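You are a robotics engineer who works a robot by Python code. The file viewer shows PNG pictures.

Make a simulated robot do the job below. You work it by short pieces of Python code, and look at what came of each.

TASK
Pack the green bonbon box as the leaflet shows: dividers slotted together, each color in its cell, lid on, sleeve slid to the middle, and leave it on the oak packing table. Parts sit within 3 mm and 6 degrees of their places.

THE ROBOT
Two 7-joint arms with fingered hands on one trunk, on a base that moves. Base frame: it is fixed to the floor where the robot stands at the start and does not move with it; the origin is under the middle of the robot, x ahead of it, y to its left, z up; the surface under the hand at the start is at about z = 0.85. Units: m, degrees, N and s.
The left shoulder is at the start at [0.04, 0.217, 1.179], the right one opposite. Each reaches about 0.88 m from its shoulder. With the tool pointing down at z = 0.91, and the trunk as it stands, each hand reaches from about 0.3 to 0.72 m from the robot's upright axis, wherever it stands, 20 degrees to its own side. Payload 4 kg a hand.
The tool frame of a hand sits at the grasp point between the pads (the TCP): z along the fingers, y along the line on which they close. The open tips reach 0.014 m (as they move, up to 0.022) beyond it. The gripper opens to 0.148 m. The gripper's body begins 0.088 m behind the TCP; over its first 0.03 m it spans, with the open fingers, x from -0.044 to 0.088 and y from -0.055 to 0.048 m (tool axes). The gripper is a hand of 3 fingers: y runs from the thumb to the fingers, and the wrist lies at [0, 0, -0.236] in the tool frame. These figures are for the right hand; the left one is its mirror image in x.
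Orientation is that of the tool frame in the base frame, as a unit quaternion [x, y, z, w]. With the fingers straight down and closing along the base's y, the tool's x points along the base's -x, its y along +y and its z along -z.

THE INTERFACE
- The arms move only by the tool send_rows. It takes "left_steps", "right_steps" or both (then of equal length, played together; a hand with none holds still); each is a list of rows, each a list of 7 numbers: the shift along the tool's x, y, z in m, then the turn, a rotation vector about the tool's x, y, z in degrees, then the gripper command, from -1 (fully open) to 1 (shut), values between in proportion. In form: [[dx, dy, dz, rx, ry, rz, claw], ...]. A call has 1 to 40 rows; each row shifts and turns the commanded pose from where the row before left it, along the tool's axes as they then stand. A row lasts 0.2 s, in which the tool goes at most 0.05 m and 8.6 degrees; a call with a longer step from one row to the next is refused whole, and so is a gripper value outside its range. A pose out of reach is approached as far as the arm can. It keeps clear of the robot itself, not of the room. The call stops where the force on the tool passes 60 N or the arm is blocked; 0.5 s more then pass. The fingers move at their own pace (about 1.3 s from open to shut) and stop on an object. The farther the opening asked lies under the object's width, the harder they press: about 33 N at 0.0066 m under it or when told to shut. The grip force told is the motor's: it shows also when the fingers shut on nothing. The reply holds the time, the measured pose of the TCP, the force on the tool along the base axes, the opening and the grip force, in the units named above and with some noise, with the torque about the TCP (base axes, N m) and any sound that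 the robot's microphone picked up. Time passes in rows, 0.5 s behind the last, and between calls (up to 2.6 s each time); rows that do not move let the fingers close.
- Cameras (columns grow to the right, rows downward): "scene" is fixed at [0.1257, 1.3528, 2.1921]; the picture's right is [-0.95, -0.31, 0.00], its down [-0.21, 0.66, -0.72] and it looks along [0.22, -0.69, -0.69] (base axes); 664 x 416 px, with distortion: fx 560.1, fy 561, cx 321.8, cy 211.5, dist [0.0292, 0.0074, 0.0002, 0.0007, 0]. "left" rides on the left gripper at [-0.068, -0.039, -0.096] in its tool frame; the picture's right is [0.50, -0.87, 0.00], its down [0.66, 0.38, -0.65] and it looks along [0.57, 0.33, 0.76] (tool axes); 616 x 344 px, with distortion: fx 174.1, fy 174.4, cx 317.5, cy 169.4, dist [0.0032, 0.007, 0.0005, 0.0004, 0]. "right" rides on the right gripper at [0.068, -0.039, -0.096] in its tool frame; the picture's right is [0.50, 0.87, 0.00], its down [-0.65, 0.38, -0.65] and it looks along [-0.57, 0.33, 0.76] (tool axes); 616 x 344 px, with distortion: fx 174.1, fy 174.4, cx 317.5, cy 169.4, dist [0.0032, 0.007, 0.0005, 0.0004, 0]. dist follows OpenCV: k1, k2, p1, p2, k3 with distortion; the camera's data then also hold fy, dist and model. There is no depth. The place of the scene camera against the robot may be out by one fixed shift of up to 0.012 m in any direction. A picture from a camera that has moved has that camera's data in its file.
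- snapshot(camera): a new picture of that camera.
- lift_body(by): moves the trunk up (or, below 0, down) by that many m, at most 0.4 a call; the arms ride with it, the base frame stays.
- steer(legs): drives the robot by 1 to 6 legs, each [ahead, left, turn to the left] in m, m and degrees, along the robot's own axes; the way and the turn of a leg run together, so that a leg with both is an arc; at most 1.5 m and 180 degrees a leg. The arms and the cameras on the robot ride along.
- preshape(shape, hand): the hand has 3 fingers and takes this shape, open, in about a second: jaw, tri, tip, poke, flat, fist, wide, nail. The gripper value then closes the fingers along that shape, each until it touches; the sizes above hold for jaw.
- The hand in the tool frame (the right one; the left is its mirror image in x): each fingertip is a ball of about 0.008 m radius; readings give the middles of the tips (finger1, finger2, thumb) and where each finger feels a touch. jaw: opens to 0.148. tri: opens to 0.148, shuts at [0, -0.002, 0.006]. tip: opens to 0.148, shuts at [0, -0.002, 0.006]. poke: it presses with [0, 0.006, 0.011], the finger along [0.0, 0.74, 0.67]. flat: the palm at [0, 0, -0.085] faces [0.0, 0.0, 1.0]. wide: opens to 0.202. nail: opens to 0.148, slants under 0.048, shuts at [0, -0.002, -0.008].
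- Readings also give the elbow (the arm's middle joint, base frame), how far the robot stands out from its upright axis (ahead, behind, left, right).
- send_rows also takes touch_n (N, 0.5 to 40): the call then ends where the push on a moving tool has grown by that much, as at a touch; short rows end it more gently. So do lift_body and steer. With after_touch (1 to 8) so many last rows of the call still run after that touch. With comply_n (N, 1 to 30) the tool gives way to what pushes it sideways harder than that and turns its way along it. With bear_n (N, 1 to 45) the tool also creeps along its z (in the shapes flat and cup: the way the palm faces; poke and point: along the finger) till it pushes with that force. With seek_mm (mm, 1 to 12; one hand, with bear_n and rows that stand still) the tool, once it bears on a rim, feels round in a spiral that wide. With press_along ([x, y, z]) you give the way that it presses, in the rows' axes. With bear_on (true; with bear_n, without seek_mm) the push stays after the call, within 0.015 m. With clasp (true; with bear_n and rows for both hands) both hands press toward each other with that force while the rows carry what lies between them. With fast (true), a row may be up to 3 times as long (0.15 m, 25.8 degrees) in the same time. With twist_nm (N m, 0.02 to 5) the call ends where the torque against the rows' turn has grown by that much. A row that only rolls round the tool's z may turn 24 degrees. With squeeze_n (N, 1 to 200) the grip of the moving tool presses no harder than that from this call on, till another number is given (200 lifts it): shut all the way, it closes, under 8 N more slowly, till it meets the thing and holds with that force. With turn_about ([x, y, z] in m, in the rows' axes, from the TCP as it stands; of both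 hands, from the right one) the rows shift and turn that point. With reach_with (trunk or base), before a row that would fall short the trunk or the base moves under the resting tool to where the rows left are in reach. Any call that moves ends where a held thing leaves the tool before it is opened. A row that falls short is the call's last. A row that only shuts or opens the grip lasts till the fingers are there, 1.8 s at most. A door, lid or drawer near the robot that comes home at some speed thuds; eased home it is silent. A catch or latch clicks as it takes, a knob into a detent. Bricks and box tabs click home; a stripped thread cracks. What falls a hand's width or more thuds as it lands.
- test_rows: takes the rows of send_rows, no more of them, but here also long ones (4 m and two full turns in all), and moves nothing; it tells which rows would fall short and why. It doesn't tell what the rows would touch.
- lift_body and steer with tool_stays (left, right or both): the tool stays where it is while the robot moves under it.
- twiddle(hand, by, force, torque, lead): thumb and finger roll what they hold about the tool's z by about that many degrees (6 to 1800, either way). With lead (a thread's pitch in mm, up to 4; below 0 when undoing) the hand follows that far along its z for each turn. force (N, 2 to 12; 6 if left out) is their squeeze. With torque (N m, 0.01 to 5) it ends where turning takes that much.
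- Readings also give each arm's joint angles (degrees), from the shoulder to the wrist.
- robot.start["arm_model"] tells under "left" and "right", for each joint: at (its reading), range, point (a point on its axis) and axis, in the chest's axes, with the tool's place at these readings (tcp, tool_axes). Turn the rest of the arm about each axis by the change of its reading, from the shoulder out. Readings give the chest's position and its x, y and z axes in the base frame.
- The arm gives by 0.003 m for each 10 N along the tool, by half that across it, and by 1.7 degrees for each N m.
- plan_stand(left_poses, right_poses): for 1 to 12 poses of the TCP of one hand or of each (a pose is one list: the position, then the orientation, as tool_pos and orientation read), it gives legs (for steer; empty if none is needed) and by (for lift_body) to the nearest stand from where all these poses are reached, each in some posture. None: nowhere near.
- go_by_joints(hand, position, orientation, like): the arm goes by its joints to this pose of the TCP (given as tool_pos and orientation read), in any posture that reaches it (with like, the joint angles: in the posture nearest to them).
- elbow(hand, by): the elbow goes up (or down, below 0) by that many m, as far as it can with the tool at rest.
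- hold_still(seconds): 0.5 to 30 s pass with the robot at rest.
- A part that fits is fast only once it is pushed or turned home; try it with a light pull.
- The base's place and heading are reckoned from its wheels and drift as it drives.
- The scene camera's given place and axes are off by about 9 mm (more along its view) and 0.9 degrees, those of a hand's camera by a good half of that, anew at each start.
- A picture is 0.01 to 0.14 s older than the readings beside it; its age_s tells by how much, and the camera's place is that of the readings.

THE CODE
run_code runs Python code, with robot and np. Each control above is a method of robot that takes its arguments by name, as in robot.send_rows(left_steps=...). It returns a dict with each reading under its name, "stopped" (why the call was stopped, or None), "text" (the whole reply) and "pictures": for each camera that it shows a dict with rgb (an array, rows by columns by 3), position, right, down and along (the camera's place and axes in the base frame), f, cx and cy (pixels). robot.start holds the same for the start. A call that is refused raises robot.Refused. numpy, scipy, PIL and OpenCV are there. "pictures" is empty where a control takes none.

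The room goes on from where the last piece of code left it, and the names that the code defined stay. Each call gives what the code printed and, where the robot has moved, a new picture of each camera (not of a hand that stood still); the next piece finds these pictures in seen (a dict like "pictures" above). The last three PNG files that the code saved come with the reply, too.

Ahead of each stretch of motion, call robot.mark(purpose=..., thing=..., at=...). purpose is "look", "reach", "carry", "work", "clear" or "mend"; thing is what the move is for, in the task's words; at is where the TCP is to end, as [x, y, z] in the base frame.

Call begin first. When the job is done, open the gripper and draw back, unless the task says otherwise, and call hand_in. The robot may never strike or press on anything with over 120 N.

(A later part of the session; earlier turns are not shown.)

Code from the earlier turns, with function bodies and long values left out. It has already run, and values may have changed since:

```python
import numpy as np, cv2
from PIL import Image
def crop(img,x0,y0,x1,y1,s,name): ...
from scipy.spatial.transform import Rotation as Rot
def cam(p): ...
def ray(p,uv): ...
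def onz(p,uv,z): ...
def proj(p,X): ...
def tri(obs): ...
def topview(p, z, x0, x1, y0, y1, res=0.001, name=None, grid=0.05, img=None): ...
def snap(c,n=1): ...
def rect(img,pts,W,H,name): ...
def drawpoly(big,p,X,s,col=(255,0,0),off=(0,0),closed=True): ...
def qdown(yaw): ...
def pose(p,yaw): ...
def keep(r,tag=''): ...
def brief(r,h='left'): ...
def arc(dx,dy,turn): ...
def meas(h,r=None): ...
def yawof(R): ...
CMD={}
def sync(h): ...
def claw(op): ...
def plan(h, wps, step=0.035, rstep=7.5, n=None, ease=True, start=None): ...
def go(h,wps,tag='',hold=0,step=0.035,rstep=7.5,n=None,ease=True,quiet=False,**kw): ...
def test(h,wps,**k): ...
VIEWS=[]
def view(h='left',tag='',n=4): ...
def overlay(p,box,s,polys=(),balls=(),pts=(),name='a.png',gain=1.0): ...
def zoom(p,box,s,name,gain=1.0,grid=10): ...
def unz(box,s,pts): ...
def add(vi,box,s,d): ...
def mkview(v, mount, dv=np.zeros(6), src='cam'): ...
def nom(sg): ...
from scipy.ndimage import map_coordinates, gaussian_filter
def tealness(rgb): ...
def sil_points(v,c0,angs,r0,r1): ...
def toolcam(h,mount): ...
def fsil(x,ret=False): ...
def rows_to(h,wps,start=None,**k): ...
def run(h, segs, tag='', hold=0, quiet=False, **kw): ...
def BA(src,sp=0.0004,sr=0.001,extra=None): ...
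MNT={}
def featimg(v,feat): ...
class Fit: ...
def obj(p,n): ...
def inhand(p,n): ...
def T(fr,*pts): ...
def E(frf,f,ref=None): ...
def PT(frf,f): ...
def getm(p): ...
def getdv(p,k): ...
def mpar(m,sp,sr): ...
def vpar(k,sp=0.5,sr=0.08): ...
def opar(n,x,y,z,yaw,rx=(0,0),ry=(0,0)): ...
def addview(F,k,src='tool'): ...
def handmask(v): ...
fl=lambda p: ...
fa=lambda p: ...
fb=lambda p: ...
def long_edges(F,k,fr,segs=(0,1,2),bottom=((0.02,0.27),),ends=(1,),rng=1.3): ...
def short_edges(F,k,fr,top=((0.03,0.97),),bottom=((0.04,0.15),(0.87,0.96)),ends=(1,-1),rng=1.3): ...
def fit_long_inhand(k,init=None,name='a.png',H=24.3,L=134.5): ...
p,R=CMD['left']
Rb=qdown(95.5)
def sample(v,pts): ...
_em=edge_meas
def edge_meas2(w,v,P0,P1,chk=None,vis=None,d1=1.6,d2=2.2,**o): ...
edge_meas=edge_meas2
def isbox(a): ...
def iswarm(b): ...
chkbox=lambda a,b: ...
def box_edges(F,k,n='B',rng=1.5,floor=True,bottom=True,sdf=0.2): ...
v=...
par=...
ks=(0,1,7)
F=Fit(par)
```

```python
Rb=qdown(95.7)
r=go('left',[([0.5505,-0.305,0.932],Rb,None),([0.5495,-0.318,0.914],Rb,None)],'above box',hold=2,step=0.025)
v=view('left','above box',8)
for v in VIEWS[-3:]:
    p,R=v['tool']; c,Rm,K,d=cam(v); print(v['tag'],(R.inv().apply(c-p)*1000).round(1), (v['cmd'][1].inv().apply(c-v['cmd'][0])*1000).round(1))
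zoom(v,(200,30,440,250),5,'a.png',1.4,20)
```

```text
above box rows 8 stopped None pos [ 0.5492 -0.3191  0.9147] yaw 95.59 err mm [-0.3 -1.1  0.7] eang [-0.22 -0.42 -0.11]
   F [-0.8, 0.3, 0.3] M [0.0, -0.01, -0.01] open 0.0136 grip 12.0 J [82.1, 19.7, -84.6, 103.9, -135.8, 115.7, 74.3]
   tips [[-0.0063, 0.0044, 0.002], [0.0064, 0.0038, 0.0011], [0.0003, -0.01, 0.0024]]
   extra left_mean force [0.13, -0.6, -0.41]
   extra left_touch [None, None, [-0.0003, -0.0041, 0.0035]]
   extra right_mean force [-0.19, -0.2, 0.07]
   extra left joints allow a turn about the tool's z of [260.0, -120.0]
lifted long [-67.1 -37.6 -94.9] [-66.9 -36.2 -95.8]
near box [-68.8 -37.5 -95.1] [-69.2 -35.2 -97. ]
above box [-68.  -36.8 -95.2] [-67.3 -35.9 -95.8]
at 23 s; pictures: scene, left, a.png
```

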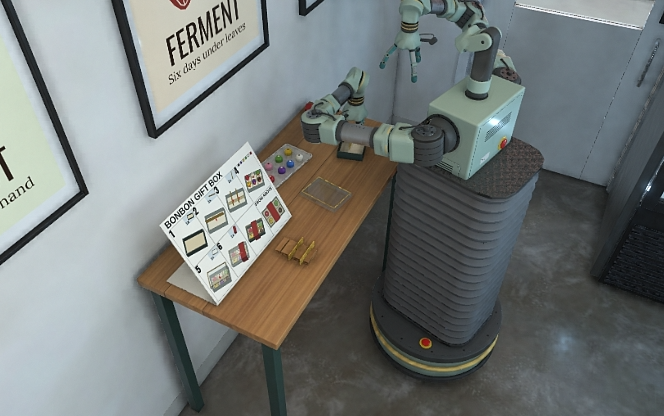

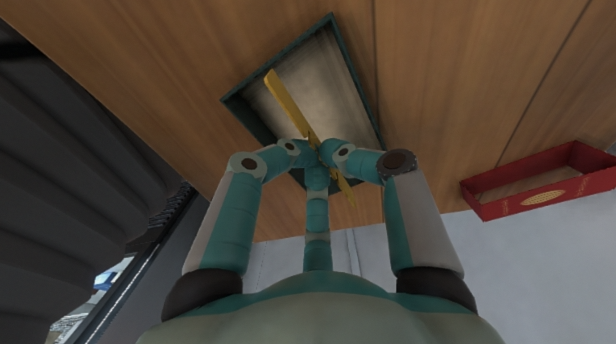

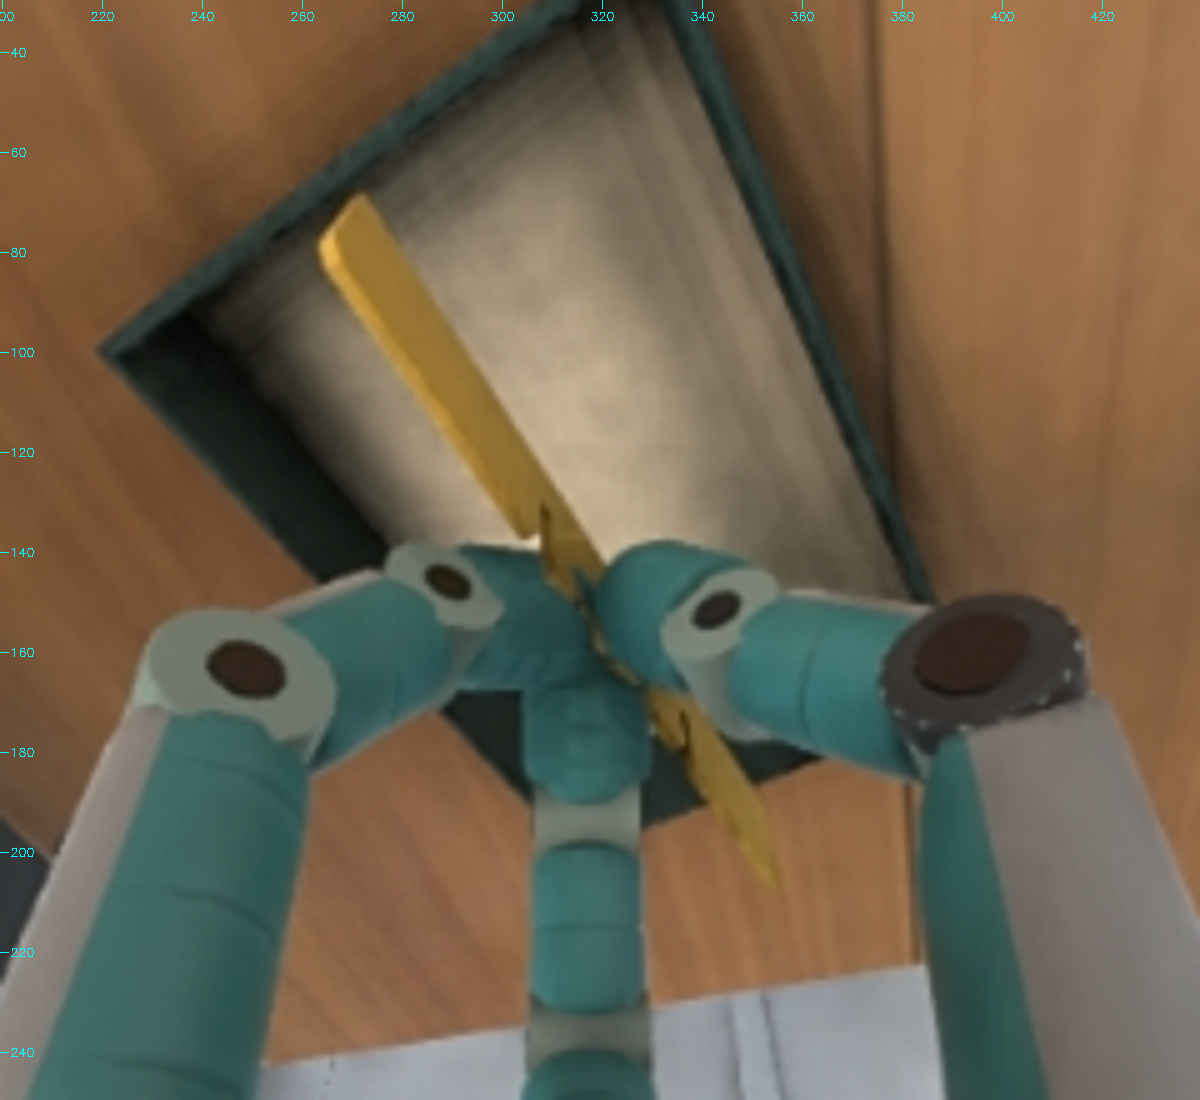

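```python
def hmask(v,polys):
    m=np.zeros(v['rgb'].shape[:2],np.uint8)
    for P_ in polys: cv2.fillPoly(m,[np.int32(P_)],1)
    return m>0
CLOSED=[[(150,344),(226,168),(228,152),(250,149),(258,149),(276,142),(283,136),(304,136),(310,146),(322,140),(326,135),(340,135),(356,142),(385,148),(400,146),(416,155),(421,172),(500,344),(395,344),(382,187),(356,179),(345,180),(338,171),(327,168),(331,180),(331,344),(302,344),(302,170),(288,170),(264,186),(240,344)]]
for k in (5,6,7,8): VIEWS[k]['mask']=hmask(VIEWS[k],CLOSED)
def held_edges(F,k,fr,rng=1.3,right_end=True):
    o=dict(feat='rgb',rng=rng)
    Lh=lambda p:p['L']/2; th=lambda p:p['t']/2
    F.edges.append((k,E(fr,lambda p:((-Lh(p)+4,th(p),0),(-27,th(p),0))),dict(o)))
    F.edges.append((k,E(fr,lambda p:((28,th(p),0),(Lh(p)-4,th(p),0))),dict(o,sd=0.25)))
    F.edges.append((k,E(fr,lambda p:((-Lh(p),-th(p),p['H']),(0,-th(p),p['H']))),dict(o,t0=0.04)))
    F.edges.append((k,E(fr,lambda p:((0,-th(p),p['H']),(Lh(p),-th(p),p['H']))),dict(o,t0=0.5,t1=0.95)))
    F.edges.append((k,E(fr,lambda p:((-Lh(p),th(p),3),(-Lh(p),th(p),p['H']))),dict(o,sp=1.0,t0=0.15,t1=0.85)))
    if right_end: F.edges.append((k,E(fr,lambda p:((Lh(p),-th(p),3),(Lh(p),-th(p),p['H']))),dict(o,sp=1.0,t0=0.15,t1=0.85)))
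par={**mpar(MNT['tool'],0,0),**opar('B',551.6,-321.2,882,96.4),'Lb':(141.9,None),'Wb':(97,None),'Hb':(31,3),'tw':(2.2,0.5),'D':(27,3),
     **opar('h',3.4,-2.5,(0.8,1.5),-0.8,(0.5,None),(0,1.0)),'L':(134.5,1.0),'H':(24.3,0.6),'t':(2.0,0)}
ks=(0,1,7,8)
for k in ks: par.update(vpar(k))
F=Fit(par)
for k in ks: addview(F,k); box_edges(F,k,rng=1.5)
for k in (7,8):
    F.views[('h',k)]=(VIEWS[k],lambda p:toolcam('left',getm(p))); held_edges(F,('h',k),lambda p:inhand(p,'h'))
F.solve(scales=(3,2,1,1),only=lambda k:k[0]!='v' or k[1]=='8'); F.report(); FB=F
F.draw(8,(210,0,400,205),6,'a.png'); F.draw(('h',8),(250,55,370,215),8,'b.png'); F.draw(('h',7),(250,55,370,215),8,'c.png')
def rel_in_box(F,k,pts,n='h',B='B'):
    # points of the held part in the box frame (mm), at view k
    p=F.p; w=F.views[k][1](p); tc=toolcam(VIEWS[k]['hand'],getm(p)); c,Rm,_,_=cam(w); ct,Rt,_,_=cam(tc); o,R=obj(p,B)
    X=np.array(T(inhand(p,n),*pts)); Xw=((X-ct)@Rt.T)@Rm+c
    return (Xw-o)@R*1000
p=F.p; print(rel_in_box(F,8,[(-p['L']/2,0,p['H']),(p['L']/2,0,p['H']),(-p['L']/2,0,0),(p['L']/2,0,0)]).round(2), 'inner half',p['Lb']/2-p['tw'],p['Wb']/2-p['tw'])
```

```text
cost 56.2 Bx=551.19(0.42)  By=-322.18(0.72)  Bz=881.04(0.72)  Byaw=96.36(0.08)  Lb=142.26(0.56)  Wb=97.67(0.37)  Hb=32.10(0.41)  tw=2.19(0.18)  D=27.32(0.27)  hx=3.63(0.59)  hy=-2.87(0.37)  hz=-0.61(1.03)  hyaw=0.33(0.14)  hrx=-1.75(0.44)  hry=-0.99(0.43)  L=134.76(1.06)  H=24.34(0.57)  v8x=0.05(0.39)  v8y=0.09(0.49)  v8z=0.12(0.42)  v8a=0.00(0.07)  v8b=-0.00(0.08)  v8c=0.03(0.08)
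[2:0 n26 0.09/0.56] [3:0 n38 -0.09/0.31] [4:0 n35 -0.19/0.27] [5:0 n5 0.16/0.14] [8:0 n1 0.15/0.00] [9:1 n41 0.06/0.09] [10:1 n30 0.02/0.06] [11:1 n20 -0.07/0.08] [12:1 n18 -0.06/0.07] [13:1 n20 -0.03/0.18] [14:1 n15 -0.08/0.35] [15:1 n39 0.13/0.28] [16:1 n38 0.10/0.15] [17:1 n10 -0.00/0.09] [19:7 n20 0.03/0.13] [20:7 n17 0.01/0.07] [21:7 n11 0.03/0.08] [22:7 n3 0.07/0.05] [23:7 n14 -0.04/0.12] [24:7 n9 -0.07/0.06] [25:7 n5 -0.12/0.48] [29:8 n12 -0.02/0.08] [30:8 n1 0.11/0.00] [32:8 n31 0.05/0.28] [33:8 n9 0.06/0.08] [34:8 n24 0.00/0.43] [35:8 n6 0.03/0.06] [36:8 n2 -0.09/0.00] [37:('h', 7) n25 -0.23/0.05] [38:('h', 7) n11 0.10/0.21] [39:('h', 7) n40 0.10/0.14] [40:('h', 7) n5 -0.08/0.03] [41:('h', 7) n7 0.02/0.04] [42:('h', 7) n11 0.02/0.08] [43:('h', 8) n25 0.31/0.33] [44:('h', 8) n10 -0.09/0.33] [45:('h', 8) n40 -0.04/0.09] [46:('h', 8) n5 0.10/0.12] [47:('h', 8) n7 -0.02/0.03] [48:('h', 8) n11 0.03/0.37]
[[-6.736e+01 -1.960e+00 -1.094e+01]
 [ 6.737e+01  5.300e-01 -9.250e+00]
 [-6.704e+01 -2.530e+00 -3.527e+01]
 [ 6.769e+01 -4.000e-02 -3.358e+01]] inner half 68.9365968091728 46.644718333296034
at 23 s; pictures: a.png, b.png, c.png
```

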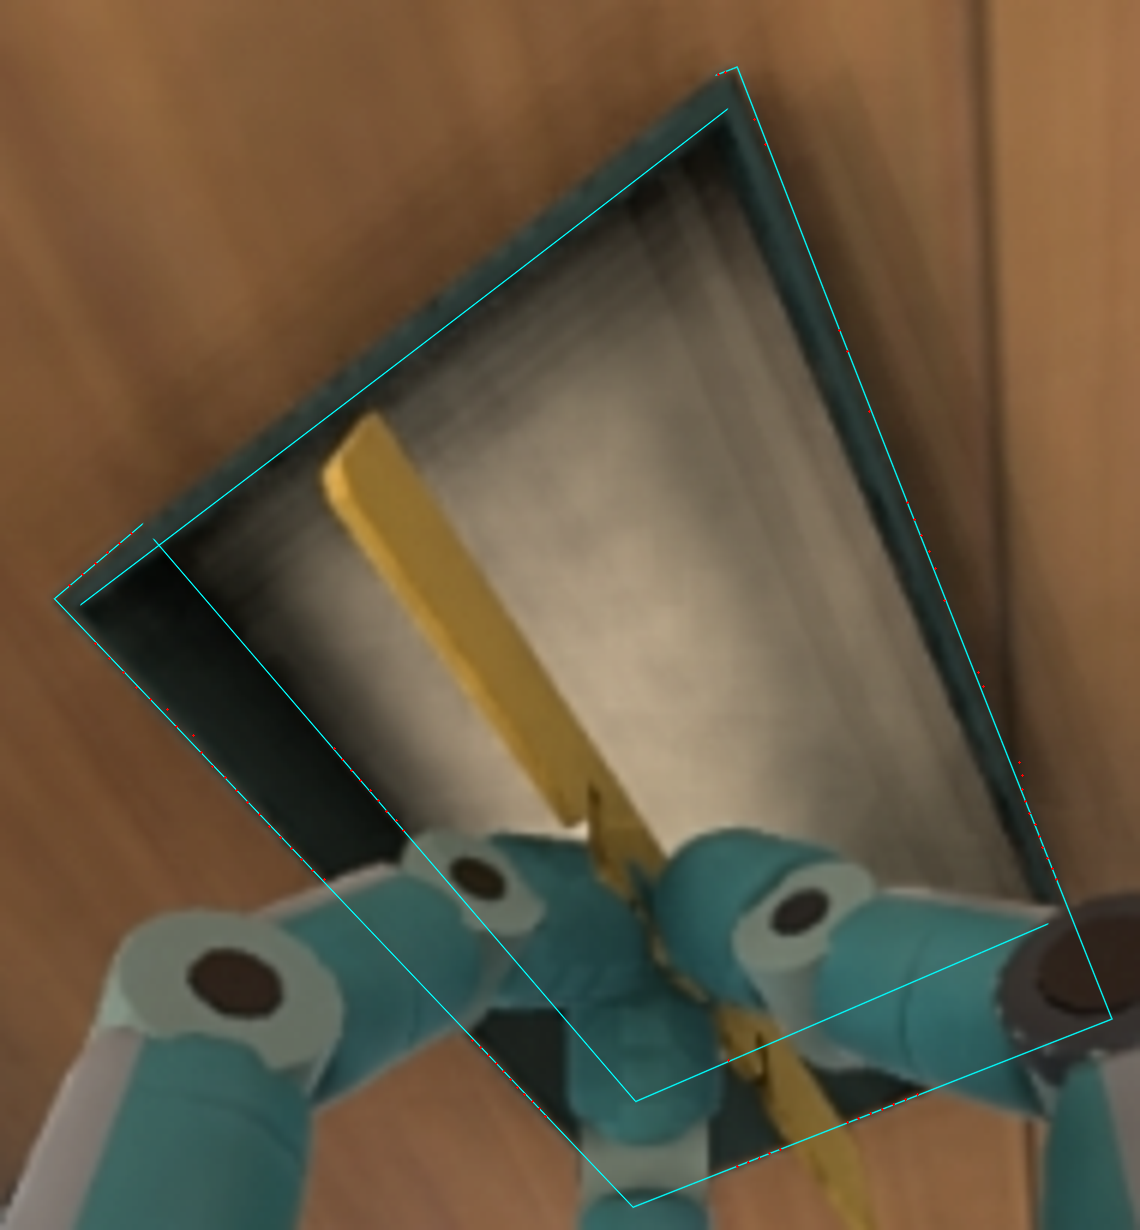

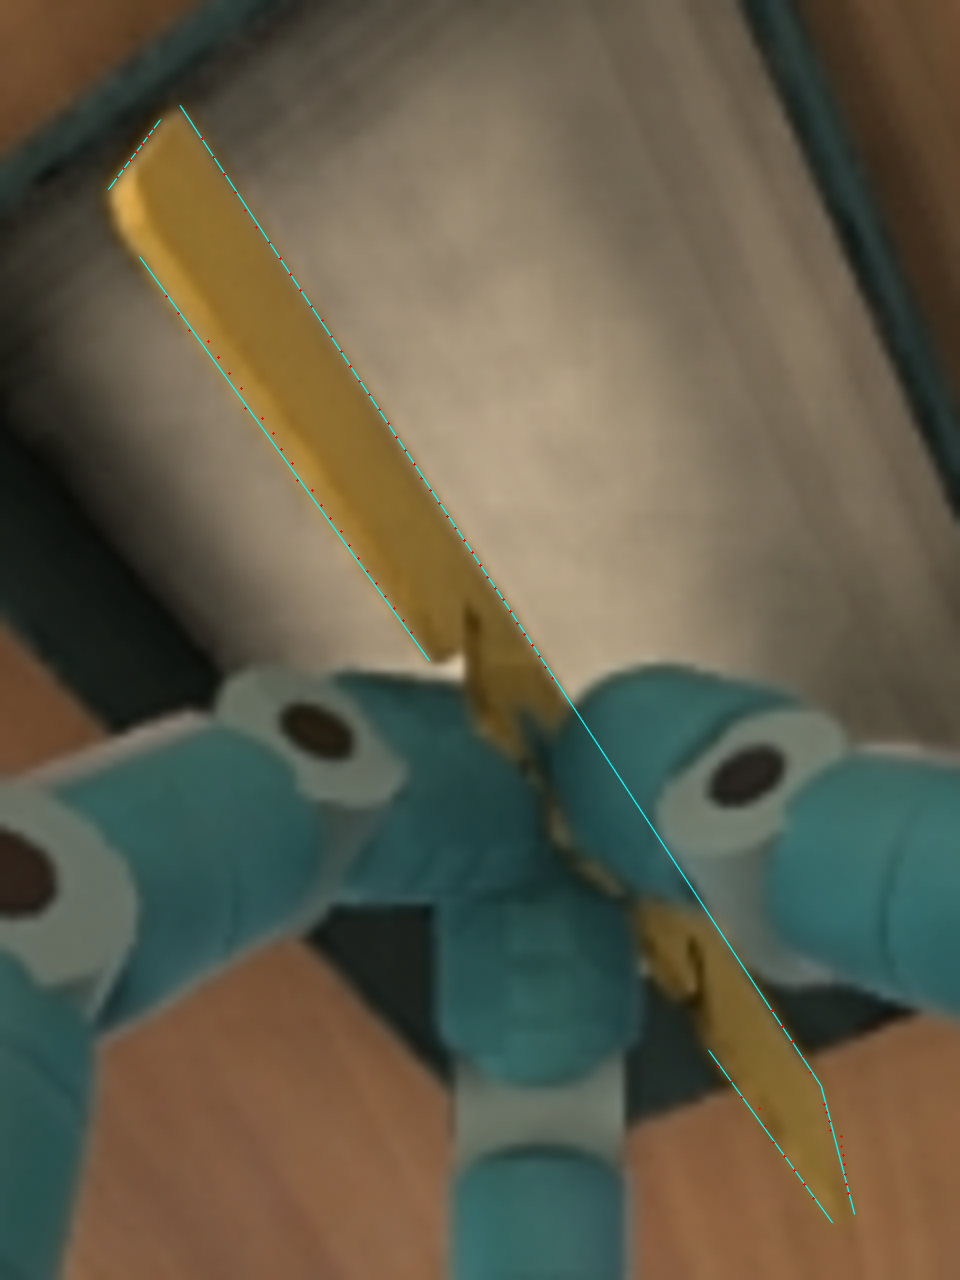

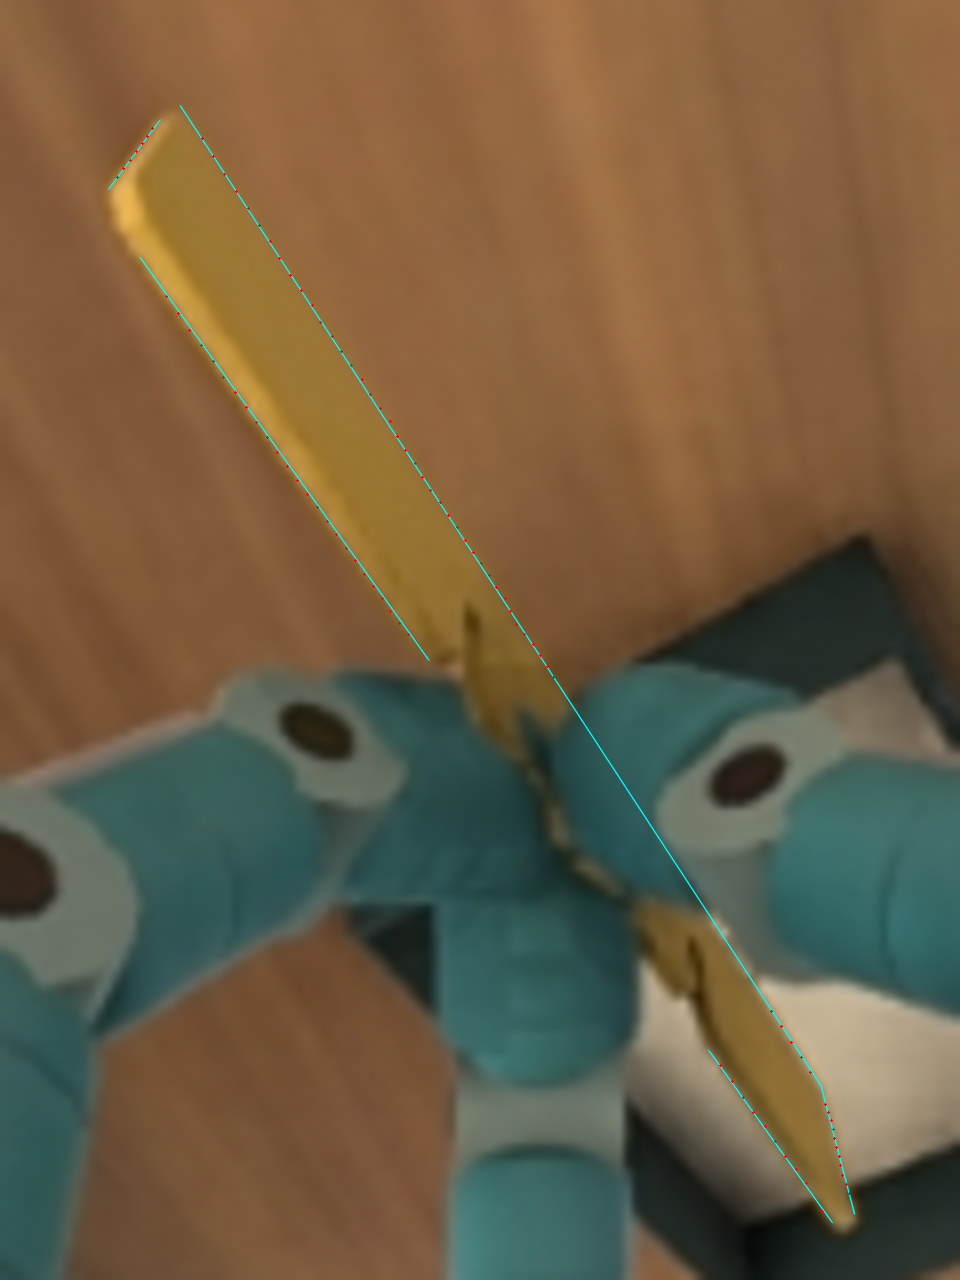

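```python
def isrim(a): return (a.max(1)<100)&(a[:,1]>=a[:,0]+2)&(a[:,1]-a[:,0]<32)
def box_edges(F,k,n='B',rng=1.5,floor=True,bottom=True,sdf=0.25,close=False,inner=True):
    fr=lambda p:obj(p,n); p=F.p; w=F.views[k][1](p); o,R=fr(p); c=R.T@(cam(w)[0]-o)*1000
    def through(X):
        Y=(X-o)@R*1000; t=(0-Y[:,2])/(c[2]-Y[:,2]); Q=Y+(c-Y)*t[:,None]
        return (np.abs(Q[:,0])<p['Lb']/2-p['tw']-1.5)&(np.abs(Q[:,1])<p['Wb']/2-p['tw']-1.5)
    def hitsfloor(X):
        Y=(X-o)@R*1000; t=(p['D']-Y[:,2])/(Y[:,2]-c[2]); Q=Y+(Y-c)*t[:,None]
        return (np.abs(Q[:,0])<p['Lb']/2-p['tw']-3)&(np.abs(Q[:,1])<p['Wb']/2-p['tw']-3)
    for ax in (0,1):
        for sg in (1,-1):
            def seg(p,inner,z,ax=ax,sg=sg):
                a=p['Lb']/2-inner*p['tw']; b=p['Wb']/2-inner*p['tw']
                return ((sg*a,-b,z),(sg*a,b,z)) if ax==0 else ((-a,sg*b,z),(a,sg*b,z))
            nrm=np.zeros(3); nrm[ax]=sg; half=(p['Lb'] if ax==0 else p['Wb'])/2
            facing=c[ax]*sg-half
            base=dict(feat='lum',pol=-1,rng=rng,chk=chkbox,t0=0.03,t1=0.97)
            if facing<1.5: F.edges.append((k,E(fr,lambda p,seg=seg:seg(p,0,0),-nrm),dict(base,feat='R',chk=lambda a,b:(isbox(a)|isrim(a))&iswarm(b))))
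            elif facing>8 and bottom: F.edges.append((k,E(fr,lambda p,seg=seg:seg(p,0,p['Hb']),(0,0,-1)),dict(base,sd=0.3)))
            if inner:
                if facing>8: F.edges.append((k,E(fr,lambda p,seg=seg:seg(p,1,0),nrm),dict(base,vis=hitsfloor)))
                elif close: F.edges.append((k,E(fr,lambda p,seg=seg:seg(p,1,0),nrm),dict(base,feat='lum',pol=1,thr=2,chk=lambda a,b:isrim(a)&(b.max(1)<a.max(1)-8))))
            if facing<-12 and floor: F.edges.append((k,E(fr,lambda p,seg=seg:seg(p,1,p['D']),(0,0,-1)),dict(base,vis=through,sd=sdf)))
    for sx in (1,-1):
        for sy in (1,-1):
            fx=c[0]*sx-p['Lb']/2; fy=c[1]*sy-p['Wb']/2
            if fx*fy<0 and max(fx,fy)>8: F.edges.append((k,E(fr,lambda p,sx=sx,sy=sy:((sx*p['Lb']/2,sy*p['Wb']/2,0),(sx*p['Lb']/2,sy*p['Wb']/2,p['Hb'])),(-sx,-sy,0)),dict(feat='lum',pol=-1,rng=rng,chk=chkbox,t0=0.15,t1=0.85)))
par={k:(FB.p[k] if FB.sd[k] is None else FB.p0[k],FB.sd[k]) for k in FB.p}; par['tw']=(2.6,0.6)
F=Fit(par)
for k in ks: addview(F,k); box_edges(F,k,rng=1.3,close=k in(0,8))
for k in (7,8):
    F.views[('h',k)]=(VIEWS[k],lambda p:toolcam('left',getm(p))); held_edges(F,('h',k),lambda p:inhand(p,'h'))
F.solve(scales=(2,1.5,1,1),only=lambda k:k[0]!='v' or k[1]=='8'); F.report(); FB=F
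F.draw(8,(210,0,400,205),6,'a.png',gain=1.8); F.draw(0,(310,0,450,85),8,'b.png',gain=1.8)
p=F.p; np.set_printoptions(suppress=True,linewidth=160); print(rel_in_box(F,8,[(-p['L']/2,0,p['H']),(p['L']/2,0,p['H']),(-p['L']/2,0,0),(p['L']/2,0,0)]).round(2), 'inner half',p['Lb']/2-p['tw'],p['Wb']/2-p['tw'])
```

```text
cost 49.5 Bx=551.18(0.45)  By=-322.13(0.69)  Bz=881.00(0.69)  Byaw=96.38(0.09)  Lb=142.58(0.52)  Wb=97.82(0.33)  Hb=31.79(0.42)  tw=2.41(0.10)  D=27.13(0.25)  hx=3.63(0.59)  hy=-2.87(0.37)  hz=-0.62(1.03)  hyaw=0.33(0.14)  hrx=-1.75(0.44)  hry=-0.99(0.43)  L=134.76(1.06)  H=24.34(0.57)  v8x=0.23(0.42)  v8y=-0.01(0.47)  v8z=0.19(0.44)  v8a=0.00(0.07)  v8b=-0.01(0.08)  v8c=-0.06(0.09)
[3:0 n31 0.12/0.35] [4:0 n1 0.24/0.00] [5:0 n38 -0.03/0.24] [7:0 n34 -0.19/0.08] [8:0 n10 0.32/0.24] [11:0 n2 0.00/0.03] [12:1 n41 0.07/0.08] [13:1 n30 0.04/0.06] [14:1 n20 -0.07/0.08] [15:1 n18 -0.03/0.06] [16:1 n20 -0.05/0.17] [17:1 n15 -0.12/0.34] [18:1 n40 0.17/0.30] [19:1 n38 0.01/0.15] [20:1 n10 -0.07/0.10] [22:7 n20 0.03/0.12] [23:7 n16 0.04/0.08] [24:7 n11 -0.01/0.08] [25:7 n3 0.05/0.05] [26:7 n14 -0.02/0.10] [27:7 n9 -0.12/0.06] [28:7 n4 -0.09/0.12] [32:8 n12 0.01/0.07] [34:8 n1 0.08/0.00] [35:8 n53 -0.04/0.41] [36:8 n32 0.02/0.18] [38:8 n9 0.06/0.08] [39:8 n42 -0.04/0.30] [40:8 n13 -0.02/0.14] [41:('h', 7) n25 -0.23/0.05] [42:('h', 7) n11 0.10/0.22] [43:('h', 7) n40 0.10/0.13] [44:('h', 7) n5 -0.08/0.03] [45:('h', 7) n7 0.02/0.04] [46:('h', 7) n11 0.02/0.08] [47:('h', 8) n25 0.31/0.33] [48:('h', 8) n10 -0.09/0.33] [49:('h', 8) n40 -0.06/0.10] [50:('h', 8) n5 0.10/0.12] [51:('h', 8) n7 -0.02/0.03] [52:('h', 8) n11 0.03/0.37]
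[[-67.24  -2.16 -11.05]
 [ 67.48   0.59  -9.35]
 [-66.92  -2.73 -35.38]
 [ 67.8    0.02 -33.68]] inner half 68.87823643957111 46.49569737776411
at 23 s; pictures: a.png, b.png
```

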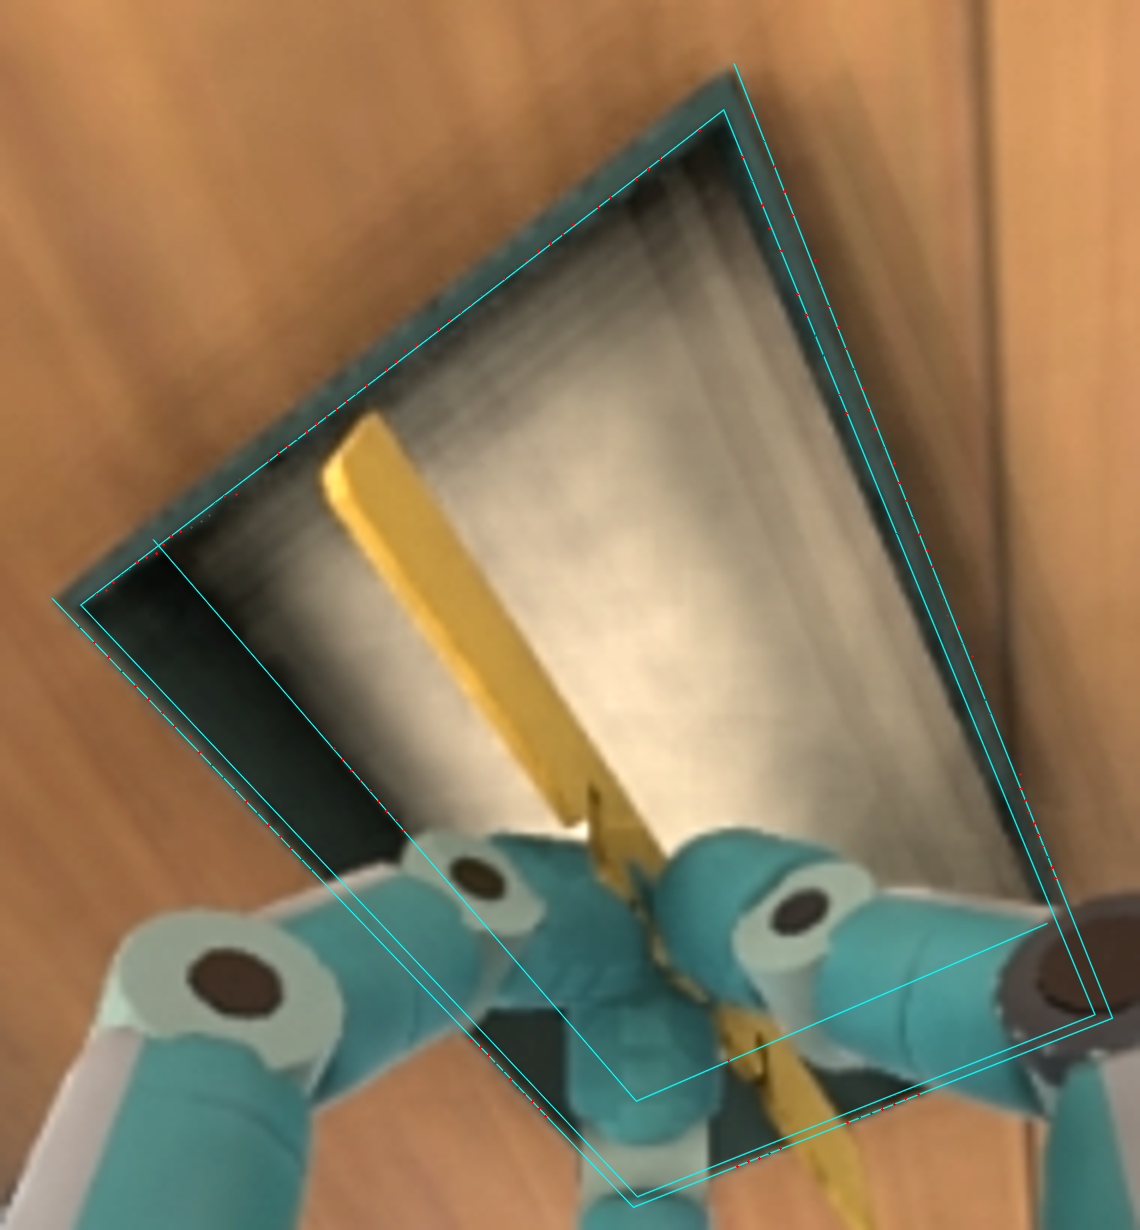

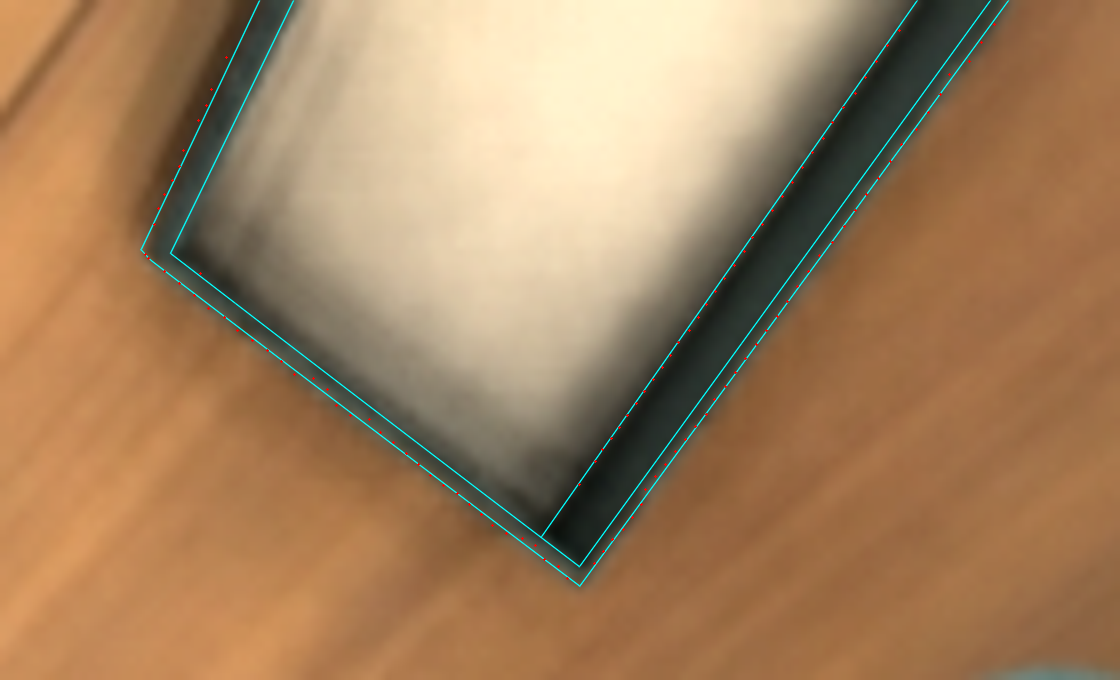

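```python
def H4(o,R): M=np.eye(4); M[:3,:3]=R; M[:3,3]=o; return M
def camH(w): c,Rm,_,_=cam(w); return H4(c,Rm.T)
def box_in_tool(F,k,B='B'):
    p=F.p; w=F.views[k][1](p); tc=toolcam(VIEWS[k]['hand'],getm(p))
    return camH(tc)@np.linalg.inv(camH(w))@H4(*obj(p,B))
def target_cmd(k,Tb,Th,Tt):
    # commanded tool pose that puts the held frame Th (in tool) at Tt (in the box frame); Tb: box in tool at view k
    D=Tb@Tt@np.linalg.inv(Th); p,R=VIEWS[k]['cmd']
    M=H4(p,R.as_matrix())@D; return M[:3,3],Rot.from_matrix(M[:3,:3])
def Tl(x,y,z,yaw=0,rx=0,ry=0): return H4(np.array([x,y,z])*1e-3,Rot.from_euler('zxy',[yaw,rx,ry],degrees=True).as_matrix())
Tb=box_in_tool(FB,8); Th=H4(*inhand(FB.p,'h'))
pt,Rt=target_cmd(8,Tb,Th,Tl(0,0.1,FB.p['D']-FB.p['H'],0,0.3,-0.2))
print(pt,yawof(Rt),np.degrees((CMD['left'][1].inv()*Rt).as_rotvec()))
up=np.array([0,0,1.0])
r=run('left',[([(pt+0.031*up,Rt,None)],dict(n=2,ease=False)),([(pt+0.022*up,Rt,None)],dict(step=0.003,ease=False)),([(pt+0.003*up,Rt,None)],dict(step=0.005,ease=False)),([(pt-0.004*up,Rt,None)],dict(step=0.0006,ease=False))],'long into box',touch_n=1.5)
v=view('left','long down',8); v['mask']=hmask(v,CLOSED)
zoom(v,(200,20,440,250),5,'a.png',1.5,20)
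```

```text
[ 0.54768274 -0.31765531  0.87657261] 96.85914554408816 [ 1.65998109  0.50652179 -1.1515    ]
long into box rows 22 stopped stopped in row 10 (left hand): the force on the tool changed by as much as was asked; the commanded pose now lies on the row's line, as far along as the tool got pos [ 0.5485 -0.3158  0.891 ] yaw 96.91 err mm [ 0.8  1.9 18.4] eang [-0.12 -0.35  0.04]
   F [0.7, -0.3, 0.4] M [0.05, 0.02, -0.01] open 0.0136 grip 12.2 J [79.7, 20.0, -86.0, 105.4, -139.2, 113.9, 77.8]
   tips [[-0.0063, 0.0044, 0.002], [0.0064, 0.0038, 0.0011], [0.0003, -0.01, 0.0024]]
   extra left_touch [None, None, [0.0008, -0.0037, 0.0032]]
   extra stopped in row 10 (left hand) the force on the tool changed by as much as was asked; the commanded pose now lies on the row's line, as far along as the tool got
at 26 s; pictures: scene, left, a.png
```

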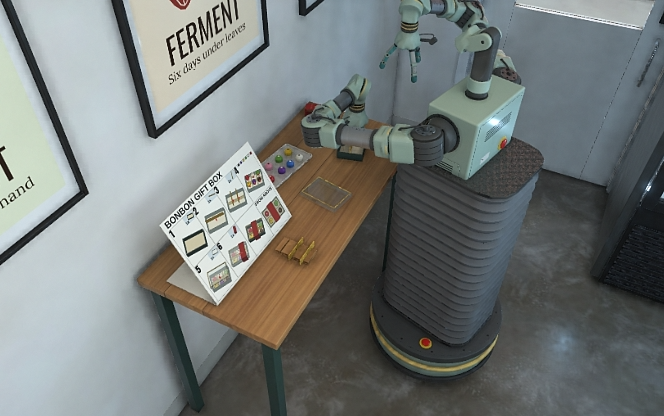

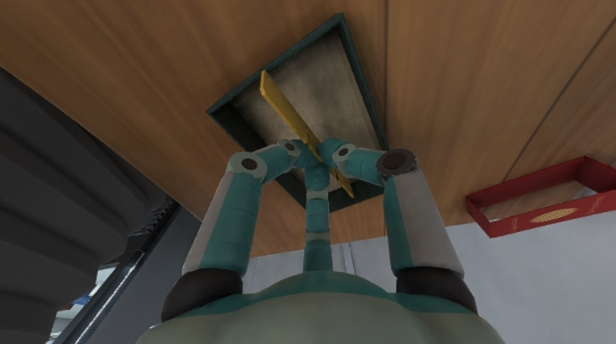

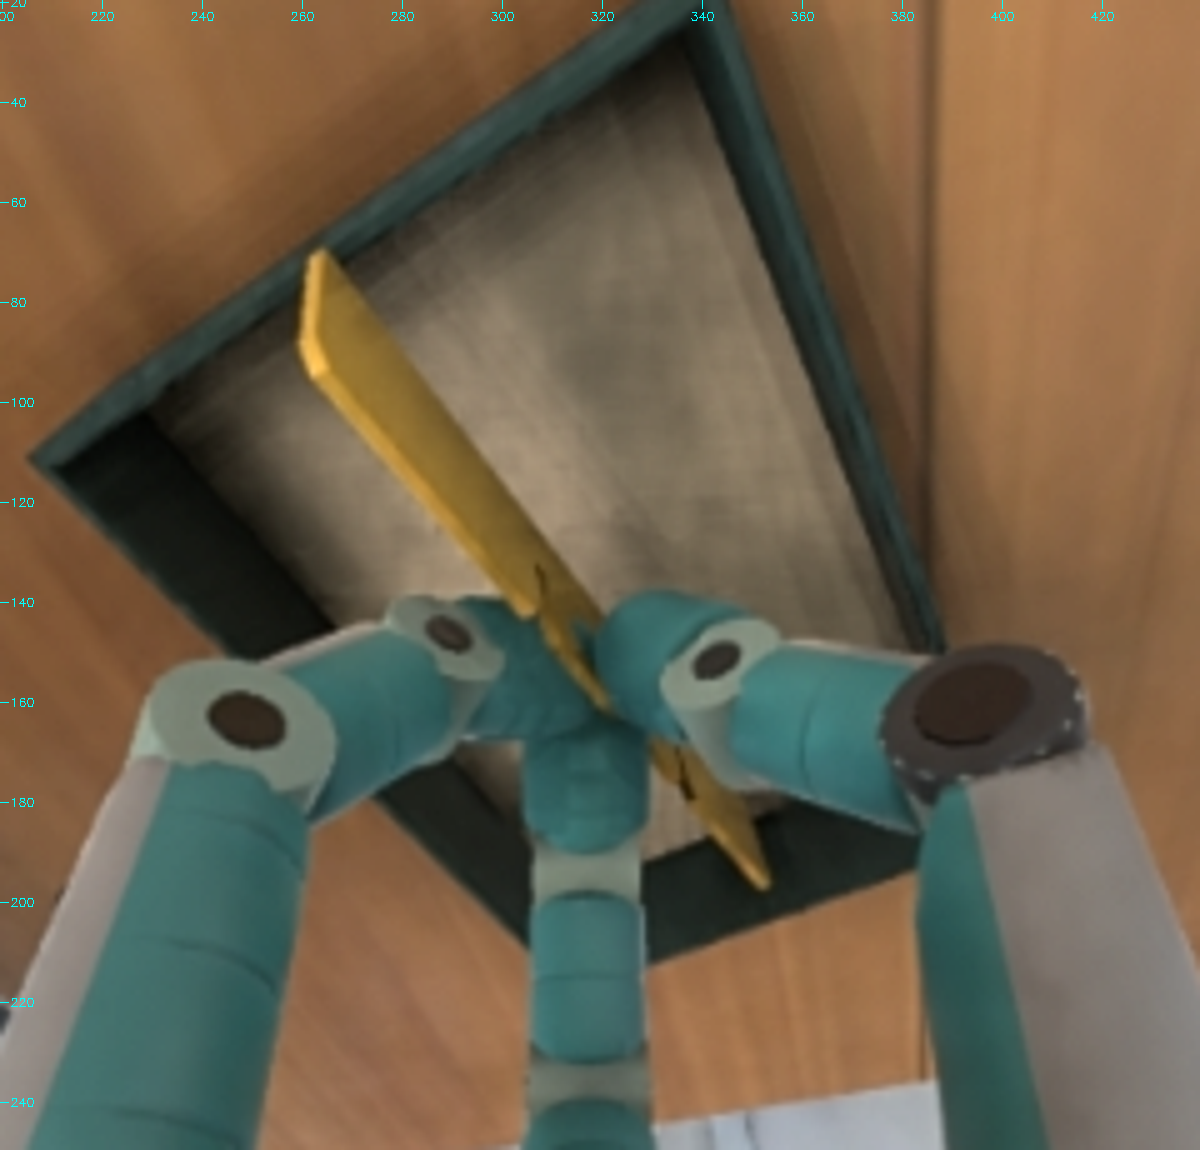

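```python
BOXD=dict(Lb=142.6,Wb=97.8,Hb=31.5,tw=2.45,D=27.1)
def fit_box_held(k,hinit,binit=None,names=('a.png','b.png'),held=held_edges,hp=None,zsd=0.8):
    b=binit or LASTB
    par={**mpar(MNT['tool'],0,0),**opar('B',b[0],b[1],(881,zsd),b[3]),**{a:(x,0) for a,x in BOXD.items()},**opar('h',*hinit),**(hp or {'L':(134.8,0),'H':(24.3,0),'t':(2.0,0)}),**vpar(k,0,0)}
    par['v%sa'%k]=(0,0.1); par['v%sb'%k]=(0,0.1)
    F=Fit(par); addview(F,k); box_edges(F,k,rng=1.3,close=True)
    F.views[('h',k)]=(VIEWS[k],lambda p:toolcam('left',getm(p))); held(F,('h',k),lambda p:inhand(p,'h'))
    F.solve(scales=(3,2,1.3,1,1),only=lambda k:k[0]!='v'); 
    A=F.draw(k,(190,0,420,230),5,None,gain=1.6); B=F.draw(('h',k),(245,55,375,215),7,None,gain=1.6)
    h=max(A.shape[0],B.shape[0]); pad=lambda I:np.pad(I,((0,h-I.shape[0]),(0,0),(0,0)))
    Image.fromarray(np.hstack([pad(A),pad(B)])).save(names[0])
    return F
LASTB=[551.2,-322.1,881,96.38]
def ends(F,k,L=None):
    p=F.p; L=L or p['L']; return rel_in_box(F,k,[(-L/2,0,p['H']),(L/2,0,p['H']),(-L/2,0,0),(L/2,0,0)]).round(2)
# first guess of the pitch from the two bottom corners
tc=toolcam('left',MNT['tool'])
for ry in (-8,-10,-12,-14):
    fr=inhand(dict(hx=3.6,hy=-2.9,hz=-0.6,hyaw=0.3,hrx=-1.7,hry=ry),'h'); print(ry,proj(tc,T(fr,(-67.4,-1,24.3),(-64.9,0,0),(67.4,-1,24.3),(65,0,0))).round(1).tolist())
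F9=fit_box_held(9,((3.6,2),(-2.9,1),(-0.6,2),0.3,(-1.7,None),(-11,None))); F9.report(); print(ends(F9,9))
```

```text
-8 [[266.7, 66.7], [264.0, 88.5], [349.8, 183.0], [353.6, 201.0]]
-10 [[265.2, 66.8], [263.5, 90.5], [349.1, 180.9], [353.1, 199.1]]
-12 [[263.8, 67.1], [263.0, 92.7], [348.4, 178.8], [352.6, 197.1]]
-14 [[262.5, 67.5], [262.7, 95.2], [347.6, 176.8], [352.0, 195.2]]
cost 30.9 Bx=551.98(0.46)  By=-319.84(0.16)  Bz=880.96(0.25)  Byaw=96.18(0.08)  hx=3.64(0.14)  hy=-3.31(0.51)  hz=0.70(1.38)  hyaw=-0.03(0.26)  hrx=-5.59(0.38)  hry=-9.13(0.70)
[0:9 n27 0.04/0.11] [2:9 n8 0.09/0.05] [3:9 n38 -0.09/0.49] [4:9 n34 -0.00/0.08] [6:9 n3 0.08/0.06] [7:9 n35 -0.12/0.20] [8:9 n27 -0.38/0.19] [9:9 n44 0.53/0.09] [10:('h', 9) n21 0.08/0.23] [11:('h', 9) n8 -0.25/0.14] [12:('h', 9) n40 0.02/0.28] [14:('h', 9) n9 -0.01/0.15] [15:('h', 9) n11 -0.03/0.22]
[[-70.94   1.95   4.75]
 [ 62.39  -0.59  24.46]
 [-67.42   0.47 -19.25]
 [ 65.91  -2.07   0.46]]
at 26 s; pictures: none, as the robot has not moved
```

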